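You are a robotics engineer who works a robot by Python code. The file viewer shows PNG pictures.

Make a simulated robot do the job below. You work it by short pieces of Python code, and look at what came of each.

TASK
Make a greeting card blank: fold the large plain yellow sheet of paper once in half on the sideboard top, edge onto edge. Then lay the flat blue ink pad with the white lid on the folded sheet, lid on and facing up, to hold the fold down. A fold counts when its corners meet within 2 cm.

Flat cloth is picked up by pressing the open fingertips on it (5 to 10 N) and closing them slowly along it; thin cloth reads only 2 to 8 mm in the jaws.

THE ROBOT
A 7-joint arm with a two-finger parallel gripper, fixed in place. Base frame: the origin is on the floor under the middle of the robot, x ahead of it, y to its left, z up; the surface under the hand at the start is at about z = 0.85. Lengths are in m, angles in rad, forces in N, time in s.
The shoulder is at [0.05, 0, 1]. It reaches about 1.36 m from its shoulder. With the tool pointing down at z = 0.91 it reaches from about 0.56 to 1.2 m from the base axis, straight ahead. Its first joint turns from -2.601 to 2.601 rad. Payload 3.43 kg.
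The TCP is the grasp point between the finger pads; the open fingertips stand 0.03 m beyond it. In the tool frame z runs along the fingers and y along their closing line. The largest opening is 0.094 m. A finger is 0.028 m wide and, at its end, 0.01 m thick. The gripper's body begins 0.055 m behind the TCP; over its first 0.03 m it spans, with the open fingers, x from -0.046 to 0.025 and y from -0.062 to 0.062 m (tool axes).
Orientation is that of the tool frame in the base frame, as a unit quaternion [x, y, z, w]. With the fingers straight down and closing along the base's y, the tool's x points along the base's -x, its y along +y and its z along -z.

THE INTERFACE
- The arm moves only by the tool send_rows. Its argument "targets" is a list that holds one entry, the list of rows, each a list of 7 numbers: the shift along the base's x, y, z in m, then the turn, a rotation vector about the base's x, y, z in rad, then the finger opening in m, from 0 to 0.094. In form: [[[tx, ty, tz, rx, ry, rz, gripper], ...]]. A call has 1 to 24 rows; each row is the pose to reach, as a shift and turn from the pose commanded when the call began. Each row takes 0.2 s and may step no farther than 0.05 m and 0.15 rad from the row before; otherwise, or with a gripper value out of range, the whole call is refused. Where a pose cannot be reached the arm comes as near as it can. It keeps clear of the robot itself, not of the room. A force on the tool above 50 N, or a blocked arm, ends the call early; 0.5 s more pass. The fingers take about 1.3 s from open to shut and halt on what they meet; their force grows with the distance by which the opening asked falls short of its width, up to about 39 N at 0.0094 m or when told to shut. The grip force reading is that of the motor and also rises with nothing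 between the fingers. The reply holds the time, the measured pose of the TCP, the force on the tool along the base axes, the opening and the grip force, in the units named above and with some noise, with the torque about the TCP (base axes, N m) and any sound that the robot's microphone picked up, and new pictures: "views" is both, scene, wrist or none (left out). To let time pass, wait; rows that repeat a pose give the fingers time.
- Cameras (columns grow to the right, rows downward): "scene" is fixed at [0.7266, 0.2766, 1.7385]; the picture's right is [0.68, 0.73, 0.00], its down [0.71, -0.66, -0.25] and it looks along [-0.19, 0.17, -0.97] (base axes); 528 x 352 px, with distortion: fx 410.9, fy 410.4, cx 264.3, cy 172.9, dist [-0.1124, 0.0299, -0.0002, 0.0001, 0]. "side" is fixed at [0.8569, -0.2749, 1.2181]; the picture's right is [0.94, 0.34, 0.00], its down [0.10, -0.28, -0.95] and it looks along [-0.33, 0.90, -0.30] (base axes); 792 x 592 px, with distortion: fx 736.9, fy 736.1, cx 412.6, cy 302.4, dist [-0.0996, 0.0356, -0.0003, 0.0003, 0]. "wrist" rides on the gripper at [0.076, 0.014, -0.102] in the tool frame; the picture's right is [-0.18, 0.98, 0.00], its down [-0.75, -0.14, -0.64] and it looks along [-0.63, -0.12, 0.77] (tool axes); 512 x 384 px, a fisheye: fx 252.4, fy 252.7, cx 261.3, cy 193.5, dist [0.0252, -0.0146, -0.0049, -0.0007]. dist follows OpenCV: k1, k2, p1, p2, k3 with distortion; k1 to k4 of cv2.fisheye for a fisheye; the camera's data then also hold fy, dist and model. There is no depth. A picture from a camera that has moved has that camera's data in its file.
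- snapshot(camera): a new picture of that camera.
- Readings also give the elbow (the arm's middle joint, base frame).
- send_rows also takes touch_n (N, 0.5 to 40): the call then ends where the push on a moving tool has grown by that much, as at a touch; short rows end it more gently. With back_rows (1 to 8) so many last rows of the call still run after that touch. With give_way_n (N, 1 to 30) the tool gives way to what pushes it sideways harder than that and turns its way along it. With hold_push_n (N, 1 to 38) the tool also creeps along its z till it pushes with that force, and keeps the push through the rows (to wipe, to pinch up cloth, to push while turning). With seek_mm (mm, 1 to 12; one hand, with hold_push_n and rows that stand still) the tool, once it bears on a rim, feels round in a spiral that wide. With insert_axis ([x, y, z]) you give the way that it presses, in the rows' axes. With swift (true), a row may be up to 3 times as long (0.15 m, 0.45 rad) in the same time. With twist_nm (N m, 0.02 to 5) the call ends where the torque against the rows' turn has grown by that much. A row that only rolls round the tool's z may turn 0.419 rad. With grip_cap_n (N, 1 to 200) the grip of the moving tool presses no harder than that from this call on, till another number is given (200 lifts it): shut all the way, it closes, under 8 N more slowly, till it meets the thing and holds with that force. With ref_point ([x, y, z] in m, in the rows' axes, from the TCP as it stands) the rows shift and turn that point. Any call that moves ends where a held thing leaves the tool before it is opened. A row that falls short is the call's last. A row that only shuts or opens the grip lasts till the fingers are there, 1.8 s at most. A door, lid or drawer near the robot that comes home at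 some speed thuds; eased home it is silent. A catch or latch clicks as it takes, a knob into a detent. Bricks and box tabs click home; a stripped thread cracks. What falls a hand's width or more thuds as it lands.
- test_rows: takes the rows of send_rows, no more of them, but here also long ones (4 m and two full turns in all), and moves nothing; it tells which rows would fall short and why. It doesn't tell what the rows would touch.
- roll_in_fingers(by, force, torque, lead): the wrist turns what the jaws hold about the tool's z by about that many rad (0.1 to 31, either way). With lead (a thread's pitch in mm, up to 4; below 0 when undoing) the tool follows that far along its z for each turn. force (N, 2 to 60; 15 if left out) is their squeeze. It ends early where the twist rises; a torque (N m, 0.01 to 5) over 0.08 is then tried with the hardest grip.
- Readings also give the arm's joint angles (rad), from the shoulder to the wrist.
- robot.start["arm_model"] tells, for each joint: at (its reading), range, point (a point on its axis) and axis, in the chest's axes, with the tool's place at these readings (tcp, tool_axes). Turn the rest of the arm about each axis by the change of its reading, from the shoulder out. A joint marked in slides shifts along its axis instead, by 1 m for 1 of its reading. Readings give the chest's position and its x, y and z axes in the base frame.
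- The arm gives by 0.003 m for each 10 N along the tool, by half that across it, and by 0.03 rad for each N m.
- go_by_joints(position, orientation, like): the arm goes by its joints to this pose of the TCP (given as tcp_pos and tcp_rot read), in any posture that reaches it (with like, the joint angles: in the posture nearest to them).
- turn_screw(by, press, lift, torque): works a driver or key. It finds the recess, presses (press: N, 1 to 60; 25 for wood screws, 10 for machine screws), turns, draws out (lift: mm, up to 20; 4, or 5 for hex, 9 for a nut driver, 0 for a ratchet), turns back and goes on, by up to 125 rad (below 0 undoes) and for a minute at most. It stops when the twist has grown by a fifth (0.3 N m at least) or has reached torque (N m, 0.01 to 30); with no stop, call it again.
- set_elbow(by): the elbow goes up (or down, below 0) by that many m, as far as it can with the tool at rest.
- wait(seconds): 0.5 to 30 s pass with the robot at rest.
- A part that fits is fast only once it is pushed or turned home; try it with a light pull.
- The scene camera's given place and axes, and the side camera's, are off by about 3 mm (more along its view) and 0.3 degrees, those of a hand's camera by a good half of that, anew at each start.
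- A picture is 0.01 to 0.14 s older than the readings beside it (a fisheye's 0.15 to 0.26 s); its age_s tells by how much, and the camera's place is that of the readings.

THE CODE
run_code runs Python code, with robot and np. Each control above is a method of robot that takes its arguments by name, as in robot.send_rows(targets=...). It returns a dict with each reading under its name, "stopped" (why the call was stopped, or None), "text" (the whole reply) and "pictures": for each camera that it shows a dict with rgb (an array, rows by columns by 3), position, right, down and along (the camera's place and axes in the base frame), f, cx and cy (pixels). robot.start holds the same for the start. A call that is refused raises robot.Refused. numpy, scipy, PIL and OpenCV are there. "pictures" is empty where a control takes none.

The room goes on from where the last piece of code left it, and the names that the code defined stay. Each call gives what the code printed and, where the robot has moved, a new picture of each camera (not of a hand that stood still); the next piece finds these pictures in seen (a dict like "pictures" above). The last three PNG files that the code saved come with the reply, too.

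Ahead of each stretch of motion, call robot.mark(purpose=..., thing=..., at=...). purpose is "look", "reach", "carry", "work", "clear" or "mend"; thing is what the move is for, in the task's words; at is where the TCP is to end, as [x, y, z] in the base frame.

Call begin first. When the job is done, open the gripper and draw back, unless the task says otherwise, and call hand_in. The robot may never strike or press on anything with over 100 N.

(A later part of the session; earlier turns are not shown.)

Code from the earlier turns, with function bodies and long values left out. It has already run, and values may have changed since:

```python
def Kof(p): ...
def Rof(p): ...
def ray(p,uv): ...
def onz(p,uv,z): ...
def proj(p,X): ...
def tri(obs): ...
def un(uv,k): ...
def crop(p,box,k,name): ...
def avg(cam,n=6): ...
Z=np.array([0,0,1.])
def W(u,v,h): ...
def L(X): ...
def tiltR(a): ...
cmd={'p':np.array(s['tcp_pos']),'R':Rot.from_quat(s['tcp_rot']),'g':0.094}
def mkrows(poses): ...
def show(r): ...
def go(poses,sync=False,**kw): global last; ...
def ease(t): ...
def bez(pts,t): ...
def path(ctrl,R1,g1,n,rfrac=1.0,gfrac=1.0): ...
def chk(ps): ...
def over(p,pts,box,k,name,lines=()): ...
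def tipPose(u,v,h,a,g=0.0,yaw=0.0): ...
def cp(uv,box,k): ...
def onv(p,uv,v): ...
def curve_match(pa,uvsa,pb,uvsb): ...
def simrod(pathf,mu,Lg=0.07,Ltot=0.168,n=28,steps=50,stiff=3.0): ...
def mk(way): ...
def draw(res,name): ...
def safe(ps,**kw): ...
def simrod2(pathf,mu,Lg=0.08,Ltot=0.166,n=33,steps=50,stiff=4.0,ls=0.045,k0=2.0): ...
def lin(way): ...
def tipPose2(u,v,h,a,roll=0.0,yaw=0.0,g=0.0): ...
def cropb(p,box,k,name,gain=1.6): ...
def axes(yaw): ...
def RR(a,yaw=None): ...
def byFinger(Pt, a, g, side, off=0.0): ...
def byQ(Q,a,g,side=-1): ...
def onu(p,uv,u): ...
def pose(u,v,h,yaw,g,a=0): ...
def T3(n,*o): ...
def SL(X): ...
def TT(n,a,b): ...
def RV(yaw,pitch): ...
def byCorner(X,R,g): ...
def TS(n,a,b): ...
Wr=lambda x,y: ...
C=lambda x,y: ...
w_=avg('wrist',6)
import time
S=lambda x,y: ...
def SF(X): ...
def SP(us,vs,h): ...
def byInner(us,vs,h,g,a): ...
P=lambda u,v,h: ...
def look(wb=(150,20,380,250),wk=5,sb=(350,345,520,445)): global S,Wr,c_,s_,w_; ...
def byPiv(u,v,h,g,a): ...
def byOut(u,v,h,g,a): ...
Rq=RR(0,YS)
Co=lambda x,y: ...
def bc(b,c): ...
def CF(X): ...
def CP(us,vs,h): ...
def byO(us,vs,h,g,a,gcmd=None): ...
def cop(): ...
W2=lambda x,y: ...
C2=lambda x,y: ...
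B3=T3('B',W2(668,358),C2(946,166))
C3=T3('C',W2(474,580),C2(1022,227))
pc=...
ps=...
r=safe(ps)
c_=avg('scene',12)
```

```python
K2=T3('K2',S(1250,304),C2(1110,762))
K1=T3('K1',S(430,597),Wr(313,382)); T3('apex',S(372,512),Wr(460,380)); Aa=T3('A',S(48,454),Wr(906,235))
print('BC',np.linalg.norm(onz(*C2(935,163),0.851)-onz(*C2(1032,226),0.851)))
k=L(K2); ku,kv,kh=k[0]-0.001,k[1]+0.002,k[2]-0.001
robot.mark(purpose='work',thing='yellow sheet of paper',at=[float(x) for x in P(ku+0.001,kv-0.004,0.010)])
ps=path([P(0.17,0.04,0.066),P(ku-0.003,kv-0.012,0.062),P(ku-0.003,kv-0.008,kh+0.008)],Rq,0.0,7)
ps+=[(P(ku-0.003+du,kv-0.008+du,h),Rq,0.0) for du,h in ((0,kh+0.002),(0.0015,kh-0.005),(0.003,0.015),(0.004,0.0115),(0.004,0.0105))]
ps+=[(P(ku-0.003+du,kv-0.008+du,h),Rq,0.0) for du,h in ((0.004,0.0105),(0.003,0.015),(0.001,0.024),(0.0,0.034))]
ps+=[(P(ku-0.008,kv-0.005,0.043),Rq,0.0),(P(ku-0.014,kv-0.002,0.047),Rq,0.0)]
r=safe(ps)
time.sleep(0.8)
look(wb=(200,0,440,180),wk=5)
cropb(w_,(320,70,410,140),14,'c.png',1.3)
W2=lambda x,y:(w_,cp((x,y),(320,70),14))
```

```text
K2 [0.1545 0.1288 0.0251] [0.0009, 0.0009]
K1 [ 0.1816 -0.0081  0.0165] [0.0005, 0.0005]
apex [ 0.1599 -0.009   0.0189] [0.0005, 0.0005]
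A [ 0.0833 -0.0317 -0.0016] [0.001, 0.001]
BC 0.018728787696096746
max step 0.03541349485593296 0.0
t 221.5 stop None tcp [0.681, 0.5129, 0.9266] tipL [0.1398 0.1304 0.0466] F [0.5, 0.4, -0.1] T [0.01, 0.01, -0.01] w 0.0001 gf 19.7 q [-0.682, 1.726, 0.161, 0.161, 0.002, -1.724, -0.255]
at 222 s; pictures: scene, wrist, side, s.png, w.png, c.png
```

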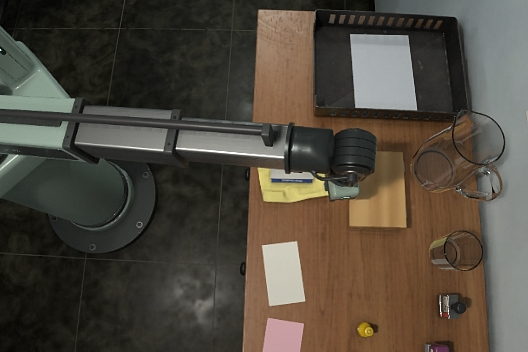

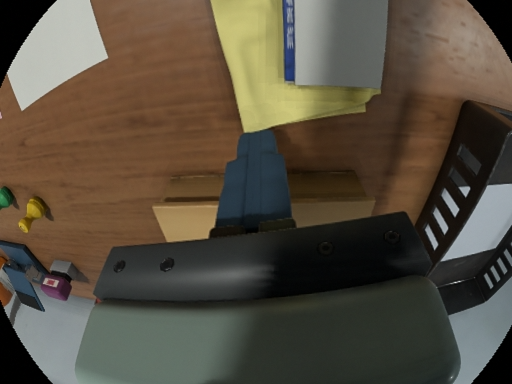

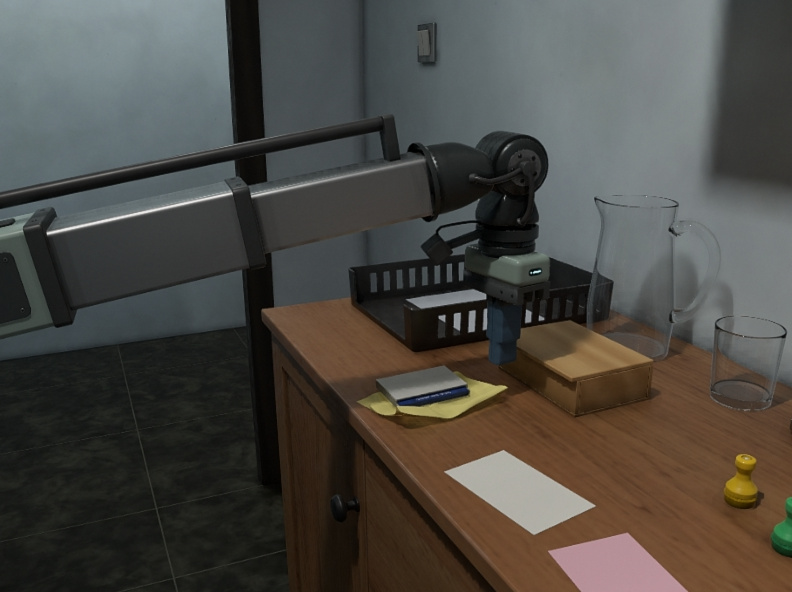

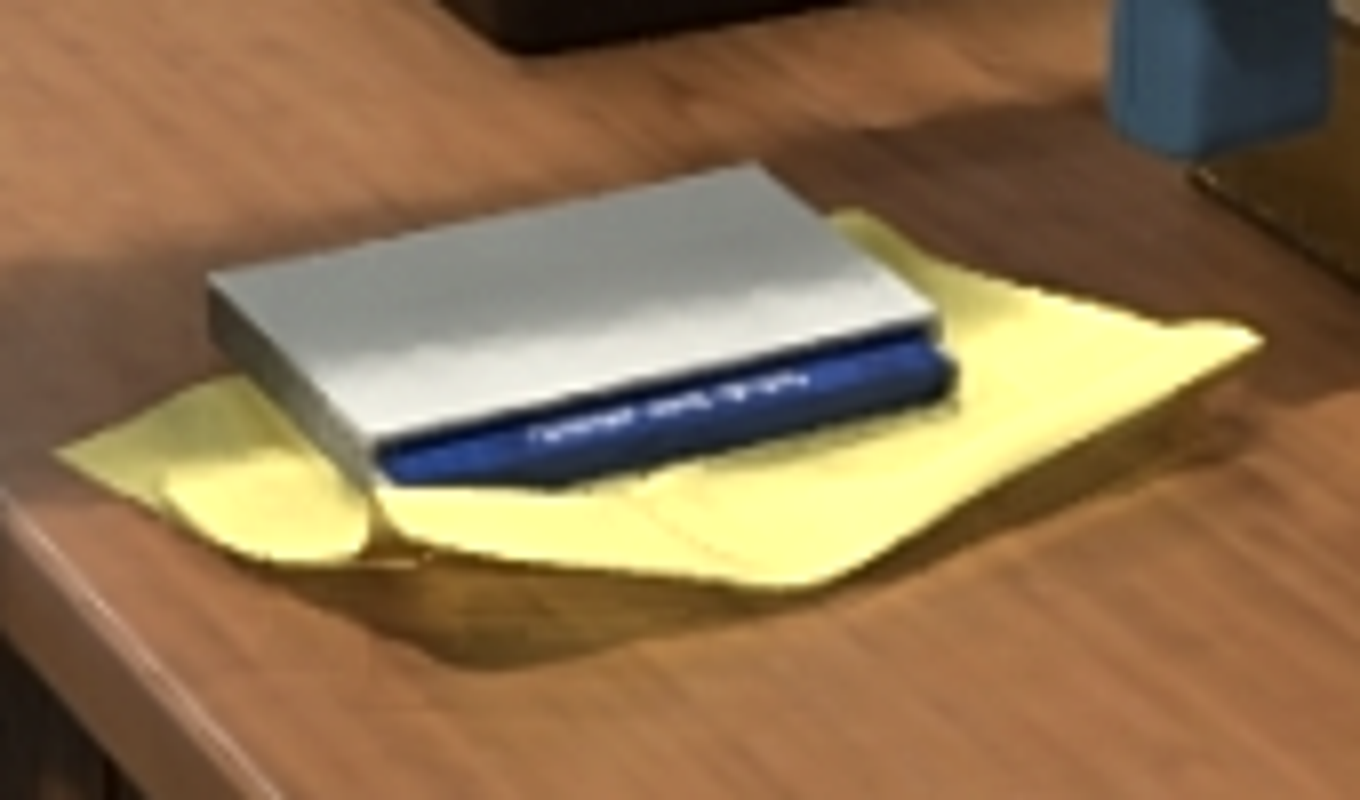

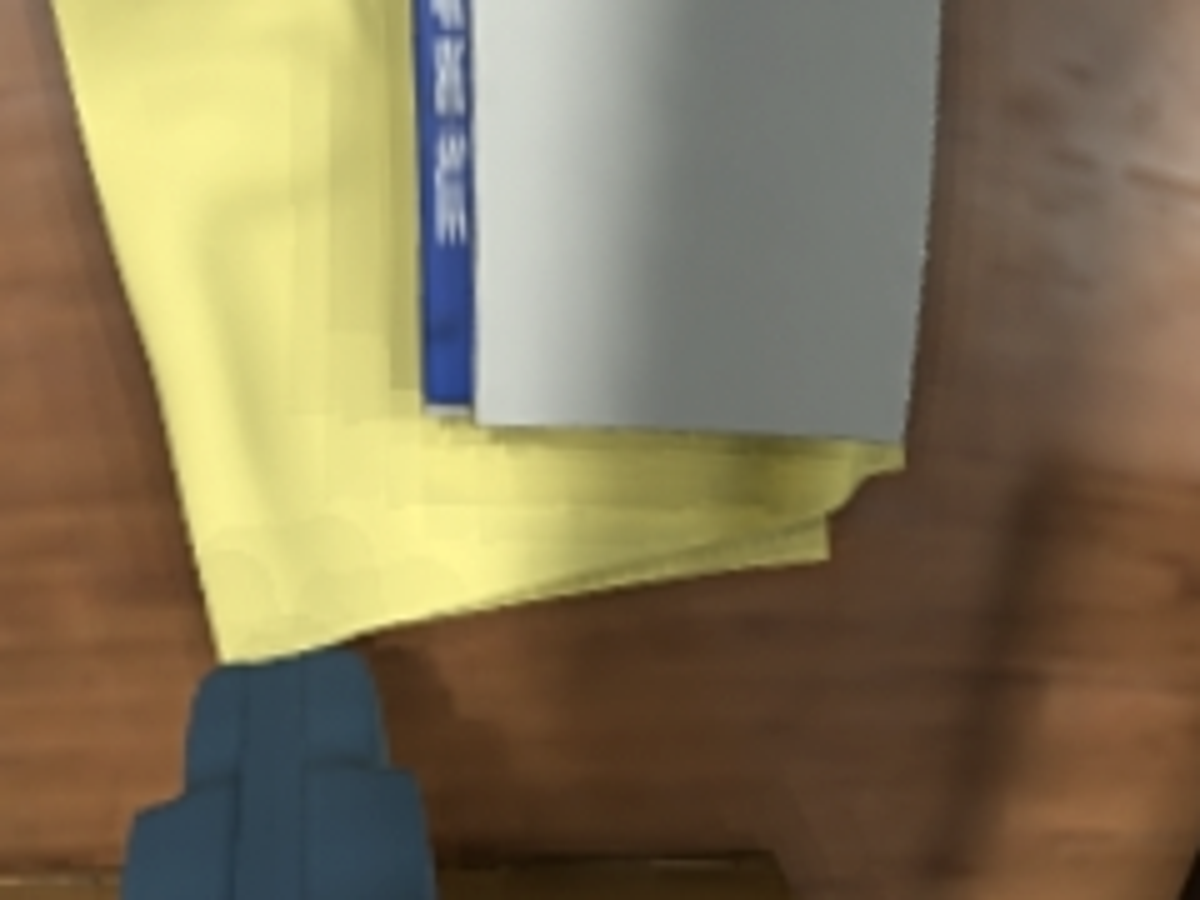

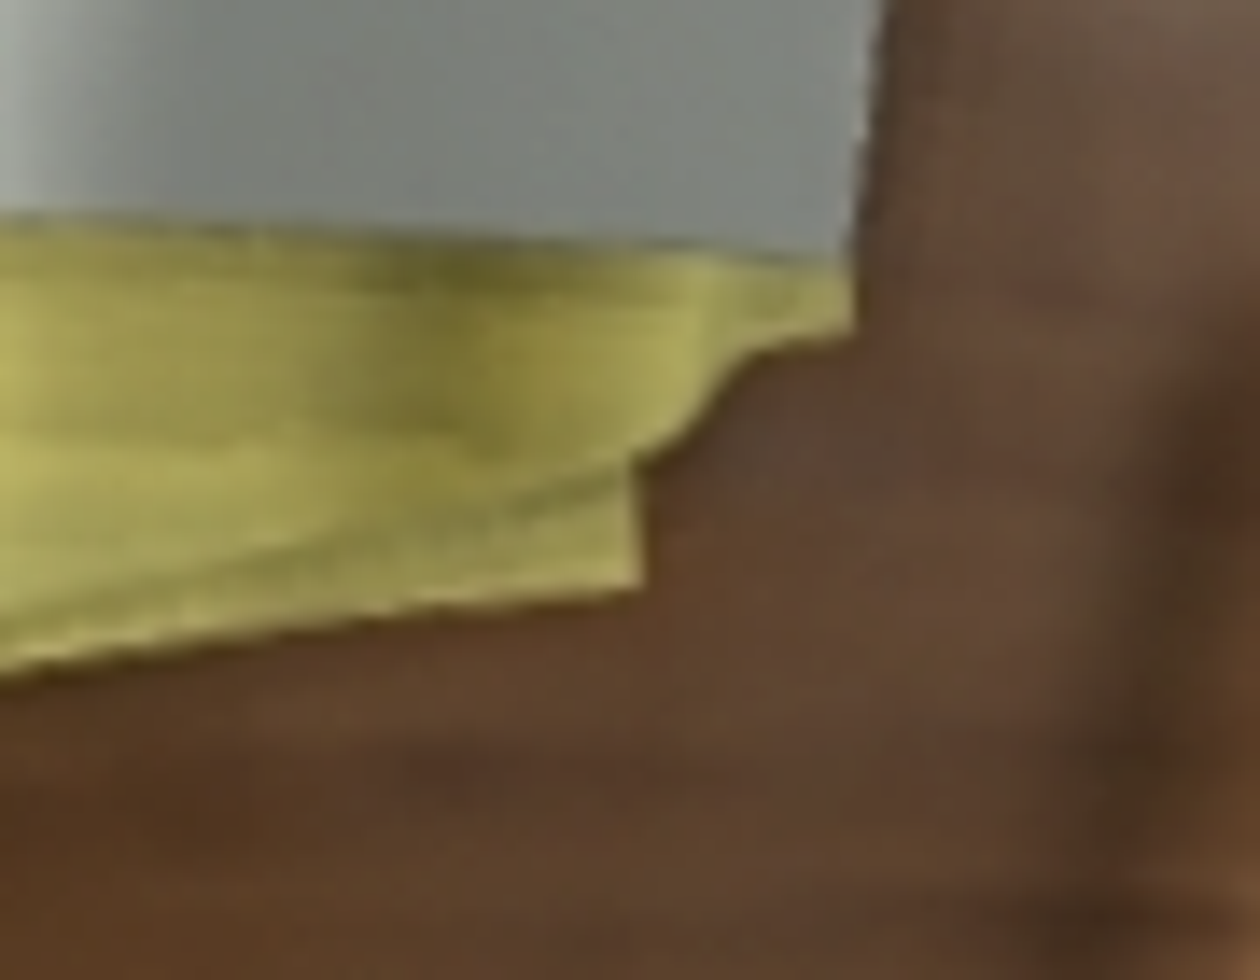

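```python
print(bc((858,332),(646,590)))
look()
```

```text
0.001 [0.0495 0.1011 0.001 ] [0.0591 0.1178 0.001 ] 0.0192 [-0.0127 -0.0144  0.    ]
0.004 [0.0511 0.1003 0.004 ] [0.0591 0.1178 0.001 ] 0.0194 [-0.0113 -0.0155  0.003 ]
0.007 [0.0526 0.0995 0.007 ] [0.0591 0.1178 0.001 ] 0.0203 [-0.01   -0.0166  0.006 ]
0.01 [0.0542 0.0987 0.01  ] [0.0591 0.1178 0.001 ] 0.0217 [-0.0086 -0.0177  0.009 ]
None
at 222 s; pictures: s.png, w.png, c.png
```

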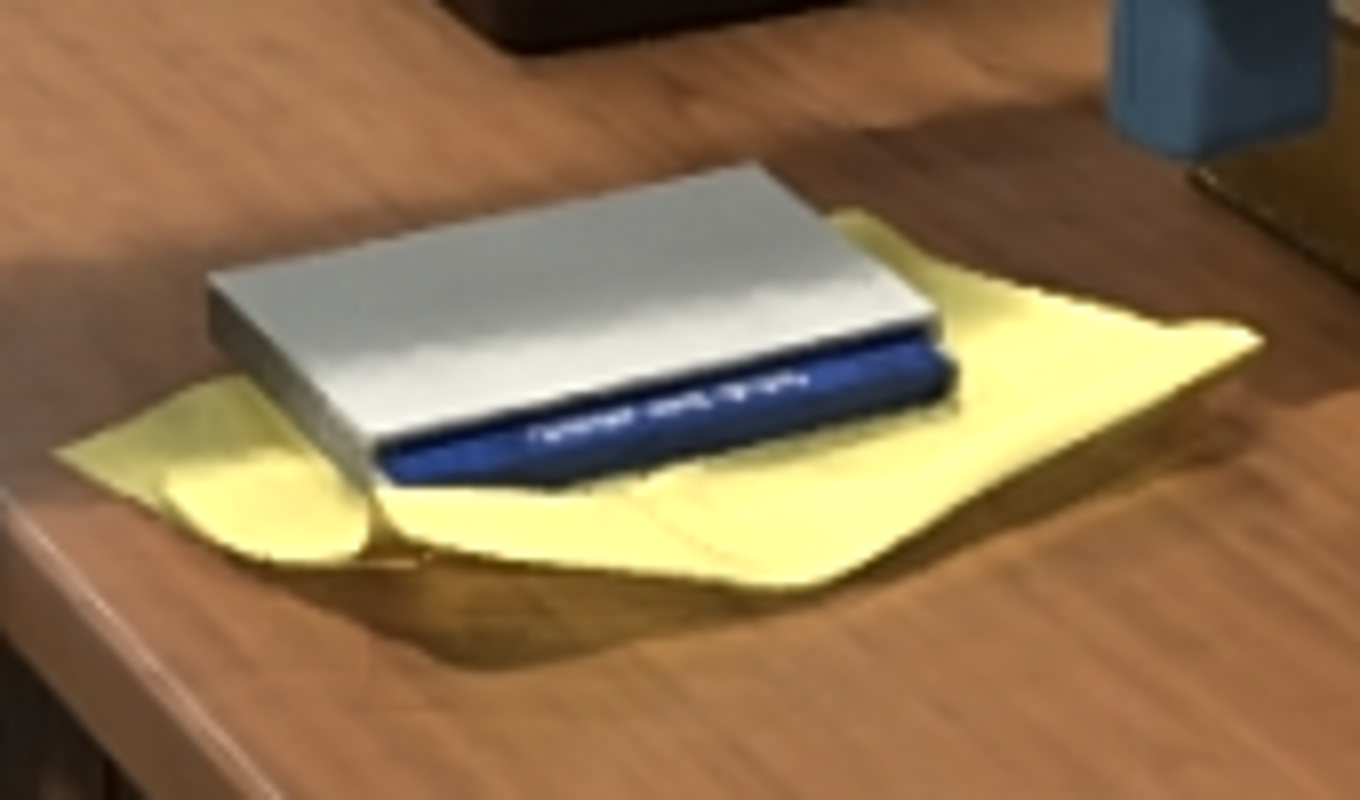

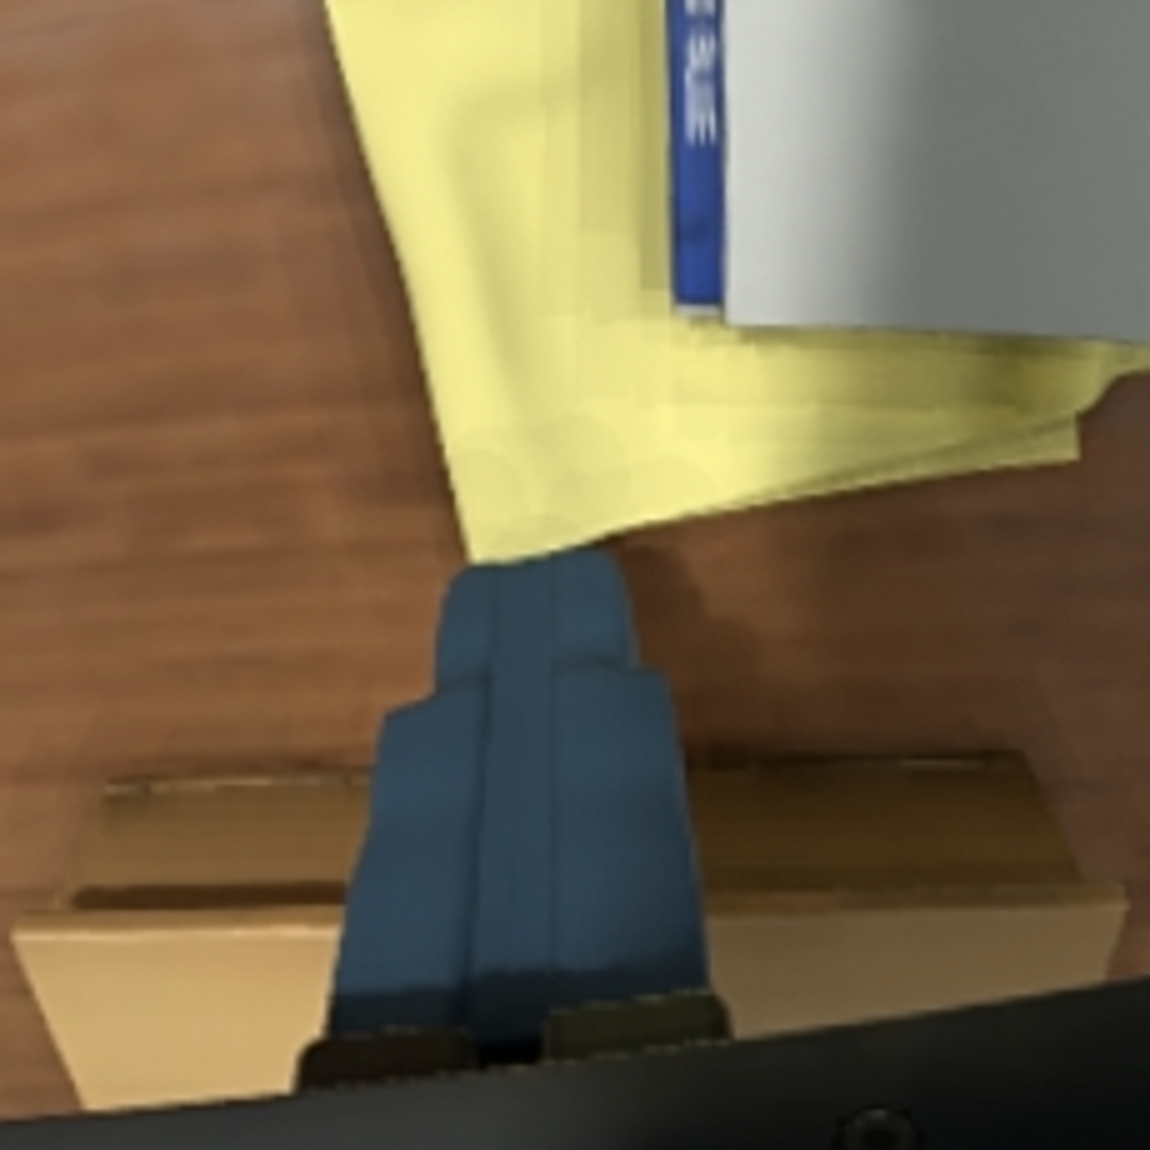

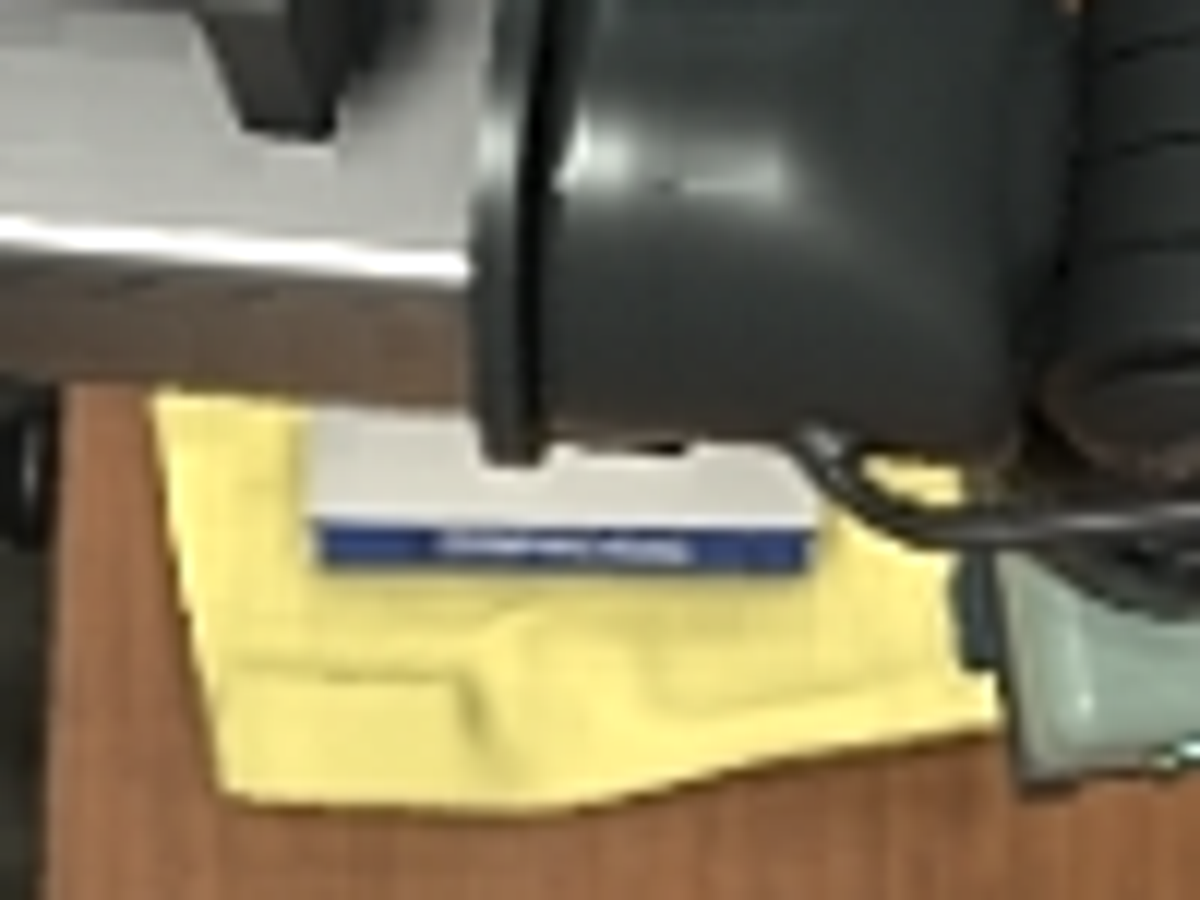

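```python
cropb(w_,(320,70,400,130),14,'w2.png',1.5)
cropb(w_,(130,0,450,200),4,'w3.png',1.4)
K2=T3('K2',S(1266,340),Wr(472,562))
for n,q in dict(K1=S(430,558),D=S(55,455),A=S(160,485)).items(): print(n,[L(onz(*q,0.85+h)) for h in (0.001,0.01,0.02)])
print(L(cmd['p']),cmd['g'])
```

```text
K2 [0.1526 0.1329 0.0174] [0.001, 0.001]
K1 [array([0.1414, 0.0071, 0.001 ]), array([0.1586, 0.0004, 0.01  ]), array([ 0.1777, -0.0071,  0.02  ])]
D [array([ 0.0892, -0.0313,  0.001 ]), array([ 0.1076, -0.0371,  0.01  ]), array([ 0.1282, -0.0435,  0.02  ])]
A [array([ 0.1046, -0.0204,  0.001 ]), array([ 0.1227, -0.0264,  0.01  ]), array([ 0.1428, -0.0331,  0.02  ])]
[0.1395 0.1288 0.077 ] 0.0
at 222 s; pictures: w2.png, w3.png
```

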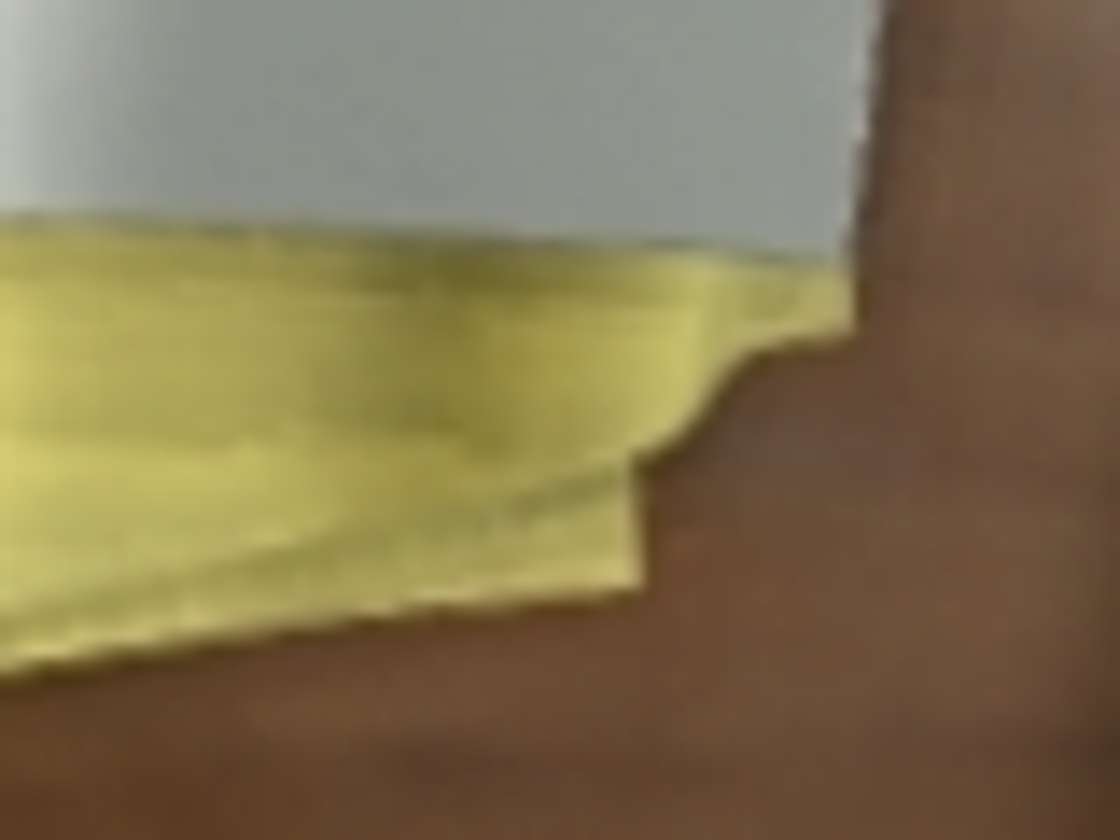

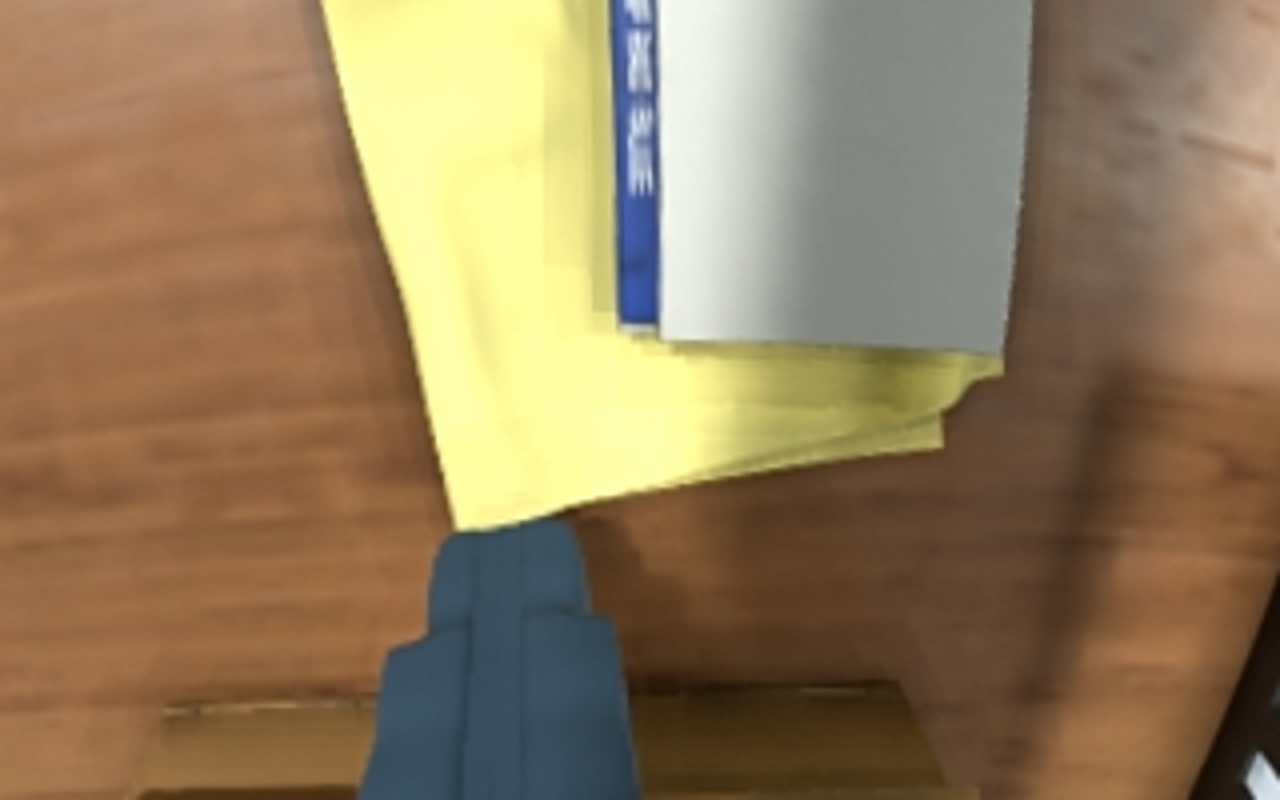

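```python
K1=T3('K1',S(430,558),C(222,795))
p1=T3('pad far +u',S(935,305),Wr(727,323))
p2=T3('pad far -u',S(755,163),W2(848,270))
p3=T3('pad near +u',S(372,440),C(310,523))
A_=T3('A',S(55,455),C(150,393))
st=T3('step',S(375,488),C(200,660))
for n,X in dict(K1=K1,K2=K2,p1=p1,p2=p2,p3=p3,A=A_,st=st).items(): print(n,CF(X))
# hump: far edge of the upper layer in both views
for s in [(835,215),(860,210),(900,238),(940,262),(1050,295),(1160,325)]:
    o,d=ray(*S(*s)); pts=[o+d*(0.85+h-o[2])/d[2] for h in (0.002,0.006,0.01,0.014,0.018)]
    print(s,[ (round(h,3),tuple(np.round((np.array(proj(w_,X))+0.5-np.array((320,70)))*14))) for h,X in zip((0.002,0.006,0.01,0.014,0.018),pts)])
print('cam',L(np.array(w_['position'])))
print(CF(onz(*W2(858,332),0.851)),CF(onz(*W2(646,590),0.851)))
```

```text
K1 [ 0.1817 -0.0102  0.0225] [0.0015, 0.0015]
pad far +u [0.1187 0.0967 0.0158] [0.0001, 0.0001]
pad far -u [0.0589 0.0941 0.0165] [0.0004, 0.0004]
pad near +u [0.1286 0.0014 0.0149] [0.0018, 0.0018]
A [ 0.103  -0.0337  0.0072] [0.0019, 0.0019]
step [ 0.1592 -0.0131  0.0239] [0.005, 0.005]
K1 [ 0.0914 -0.1476  0.0225]
K2 [ 0.0914 -0.0016  0.0174]
p1 [ 0.051  -0.0304  0.0158]
p2 [-0.0081 -0.021   0.0165]
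p3 [ 0.0417 -0.1257  0.0149]
A [ 0.0096 -0.1551  0.0072]
st [ 0.0688 -0.146   0.0239]
(835, 215) [(0.002, (array([790., 517.]),)), (0.006, (array([691., 456.]),)), (0.01, (array([583., 391.]),)), (0.014, (array([466., 322.]),)), (0.018, (array([336., 248.]),))]
(860, 210) [(0.002, (array([779., 593.]),)), (0.006, (array([681., 534.]),)), (0.01, (array([574., 472.]),)), (0.014, (array([457., 406.]),)), (0.018, (array([330., 335.]),))]
(900, 238) [(0.002, (array([568., 586.]),)), (0.006, (array([462., 528.]),)), (0.01, (array([346., 466.]),)), (0.014, (array([219., 401.]),)), (0.018, (array([ 81., 331.]),))]
(940, 262) [(0.002, (array([376., 595.]),)), (0.006, (array([262., 538.]),)), (0.01, (array([139., 478.]),)), (0.014, (array([  4., 414.]),)), (0.018, (array([-142.,  347.]),))]
(1050, 295) [(0.002, (array([ 33., 740.]),)), (0.006, (array([-90., 689.]),)), (0.01, (array([-223.,  635.]),)), (0.014, (array([-367.,  579.]),)), (0.018, (array([-521.,  519.]),))]
(1160, 325) [(0.002, (array([-284.,  895.]),)), (0.006, (array([-413.,  850.]),)), (0.01, (array([-552.,  802.]),)), (0.014, (array([-701.,  752.]),)), (0.018, (array([-859.,  701.]),))]
cam [0.1412 0.0527 0.1792]
[-0.0159 -0.0122  0.001 ] [-0.0033  0.0022  0.001 ]
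at 222 s; pictures: none, as the robot has not moved
```

```python
w_old=w_; Bold=W2(858,332); Cold=W2(646,590)
uo,vo,g0=0.028,-0.008,0.044
tgt=byO(uo,vo,0.020,g0,0.0)
robot.mark(purpose='mend',thing='yellow sheet of paper',at=[float(x) for x in byO(uo,vo,0,g0,0)[0]])
mid=tgt[0]+Z*0.022
r=safe(path([mid,tgt[0]],tgt[1],g0,7,gfrac=0.6))
look(wb=(170,110,350,260),wk=7)
```

```text
max step 0.021528531714560713 0.0
t 223.4 stop None tcp [0.6156, 0.5533, 0.8998] tipL [0.0661 0.1088 0.0198] F [0.3, 0.1, -0.1] T [-0.03, 0.01, 0.01] w 0.0438 gf 0.0 q [-0.775, 1.696, 0.148, 0.148, 0.0, -1.695, -0.162]
at 223 s; pictures: scene, wrist, side, s.png, w.png, c.png
```

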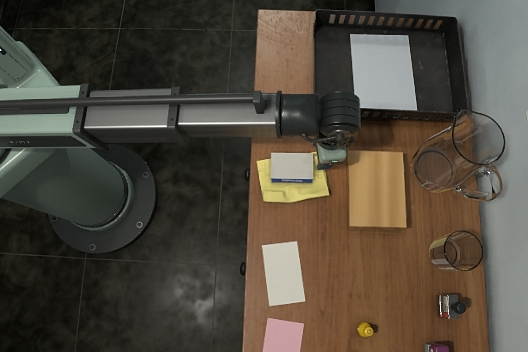

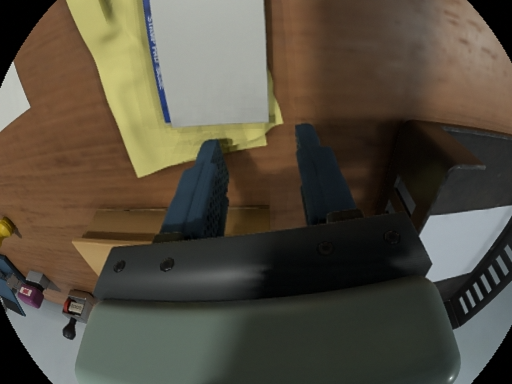

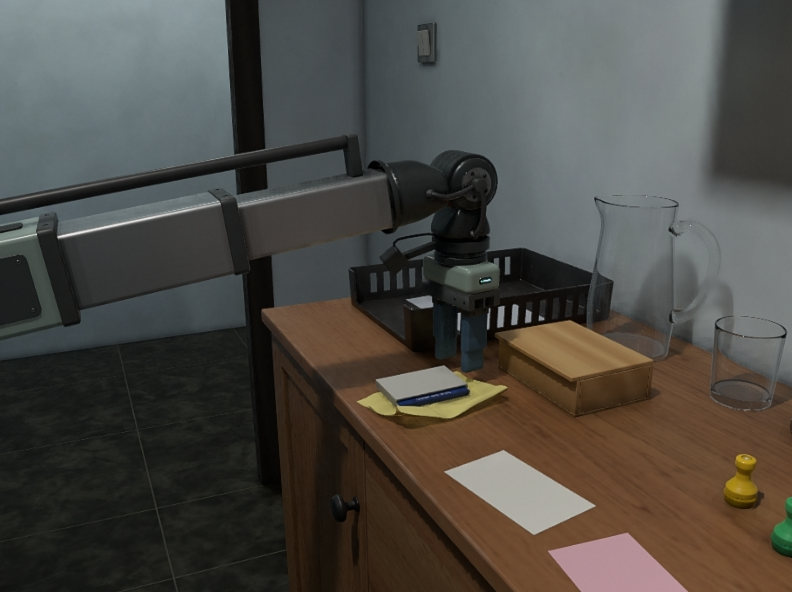

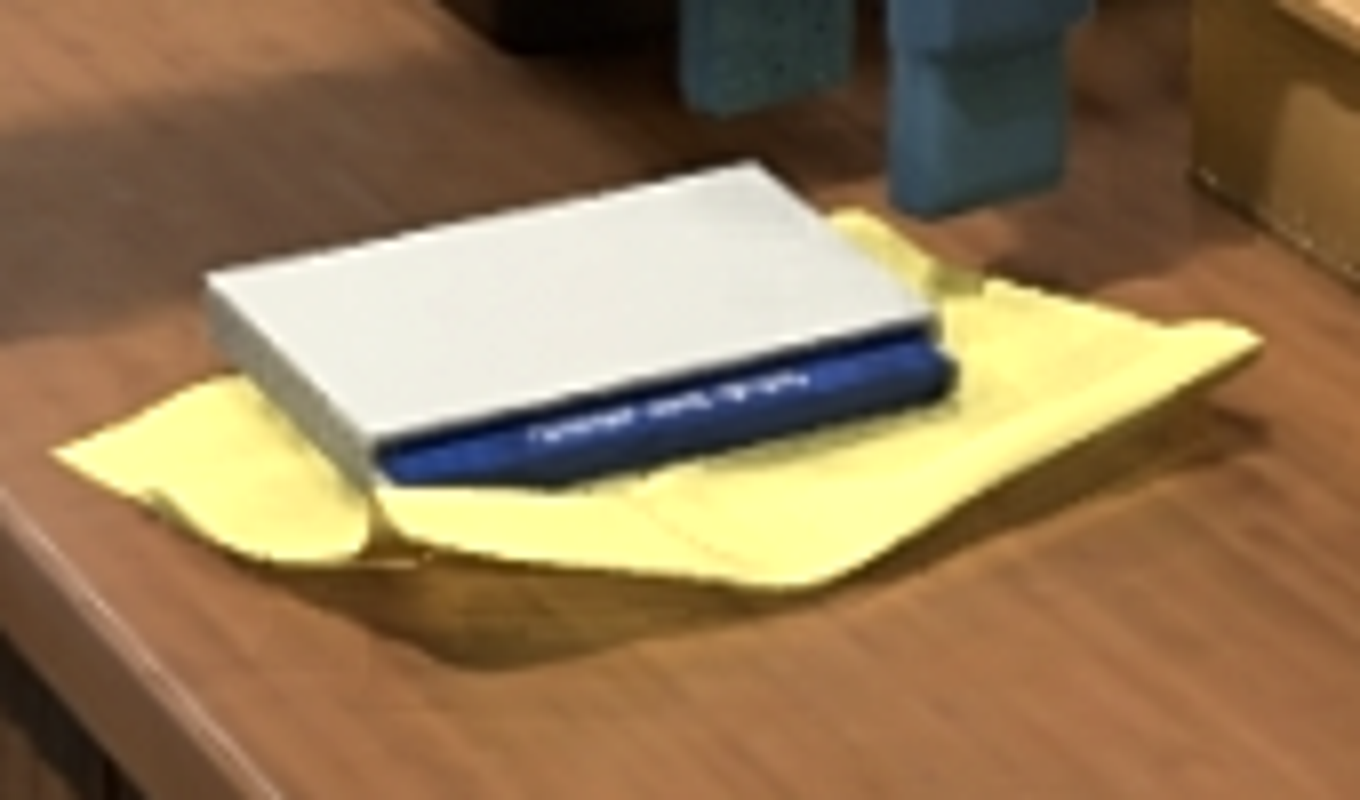

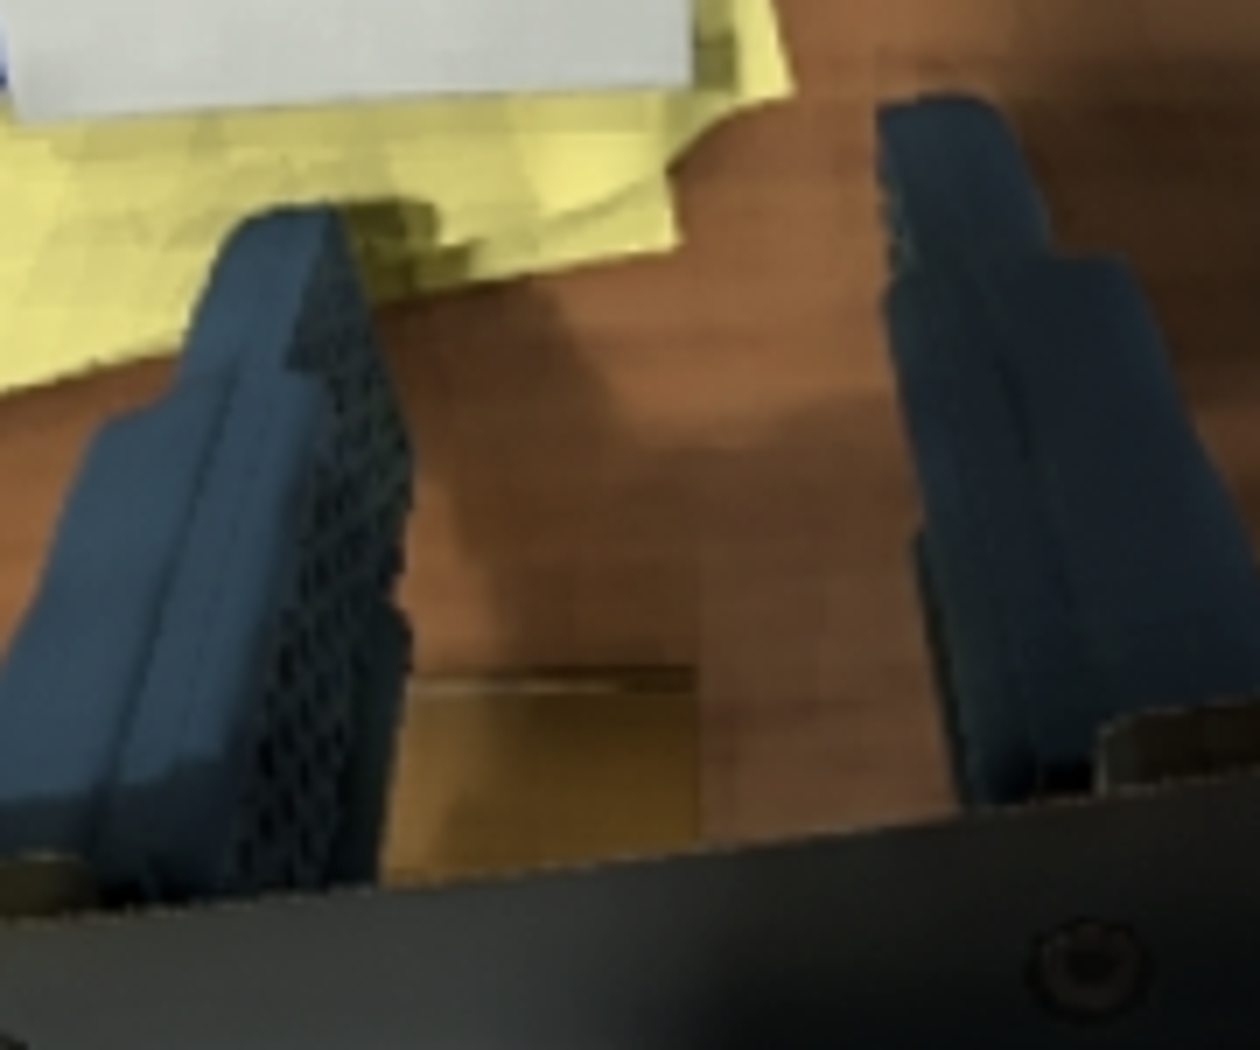

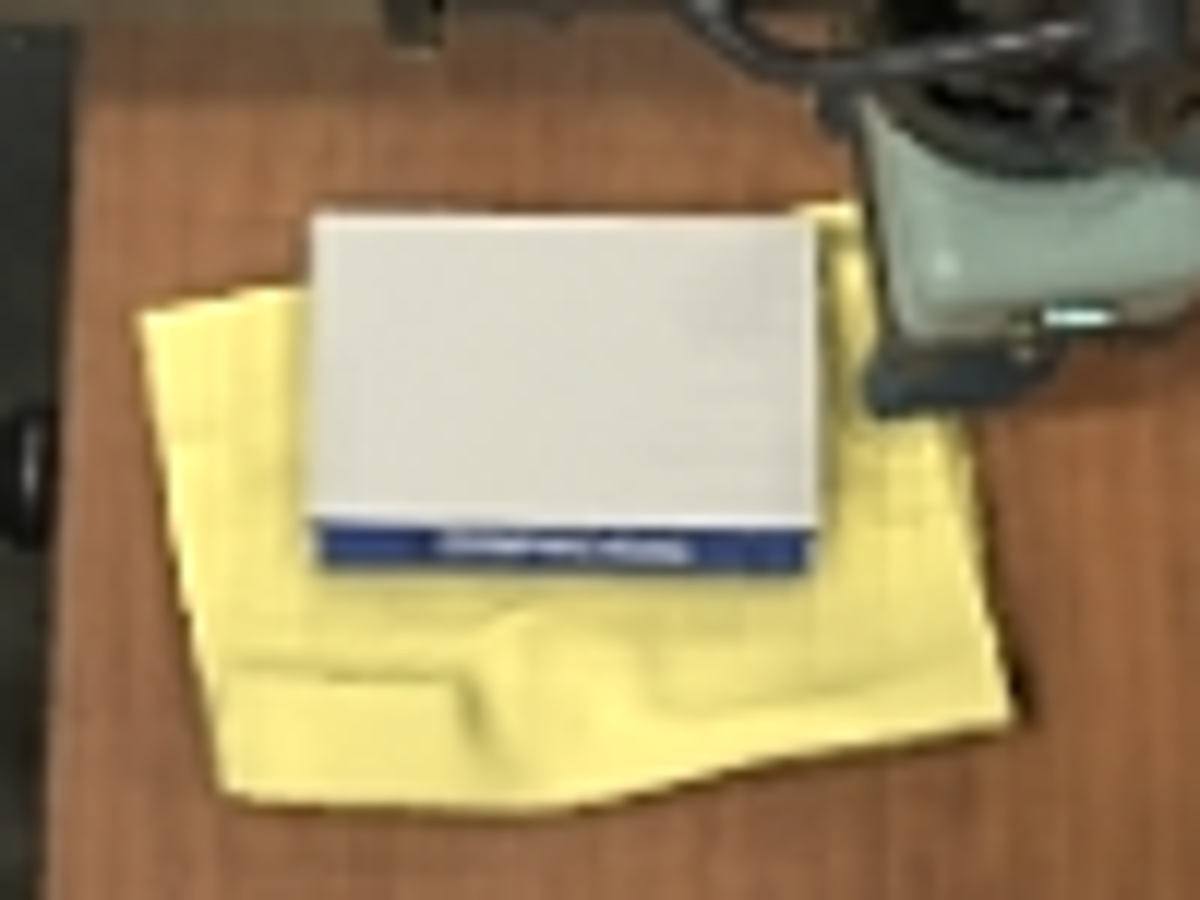

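```python
Bn=T3('B',Bold,Wr(795,96)); Cn=T3('C',Cold,Wr(681,244))
print(CF(Bn),CF(Cn),np.linalg.norm(Bn-Cn))
print('pad corner',CF(onz(*Wr(692,88),0.8665)),CF(onz(*Wr(22,120),0.8660)))
for n,q in dict(inner=Wr(878,100),outer=Wr(328,205)).items(): print(n,CF(onz(*q,0.8698+0.001)))
A_=T3('A',S(50,455),C(135,315)); print(CF(A_))
for n,q in dict(e1=Wr(770,0),).items(): print(n,CF(onz(*q,0.851)))
```

```text
B [0.0507 0.0997 0.0019] [0.0013, 0.0013]
C [0.0607 0.1156 0.0026] [0.0016, 0.0016]
[-0.0151 -0.0139  0.0019] [-0.0021 -0.0002  0.0026] 0.018828983029869177
pad corner [-0.0064 -0.0241  0.0165] [ 0.0508 -0.0331  0.016 ]
inner [-0.0212 -0.0224  0.0208]
outer [ 0.0252 -0.0213  0.0208]
A [ 0.0883 -0.0343  0.0015] [0.0024, 0.0024]
[-0.005  -0.1527  0.0015]
e1 [-0.014  -0.0247  0.001 ]
at 223 s; pictures: none, as the robot has not moved
```

```python
uo,vo=0.027,-0.0082
a=0.15
robot.mark(purpose='mend',thing='yellow sheet of paper',at=[float(x) for x in byO(uo,vo,-0.003,g0,a)[0]])
ps=[byO(uo,vo,h,g0,a) for h in (0.014,0.007,0.002,-0.001,-0.003,-0.003,-0.003)]
r=safe(ps); cop()
look(wb=(170,90,350,240),wk=7)
```

```text
max step 0.007000000000000006 0.002617993877991495
t 224.8 stop None tcp [0.6159, 0.5541, 0.8814] tipL [0.0659 0.1096 0.0014] F [-0.5, 0.9, 9.2] T [-0.19, -0.14, 0.02] w 0.0437 gf 0.0 q [-0.778, 1.672, 0.148, 0.148, -0.007, -1.672, -0.161]
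N 9.2 Fu -0.9 Fv 0.4 du 0.0276 inner -0.1 outer 9.3
at 225 s; pictures: scene, wrist, side, s.png, w.png, c.png
```

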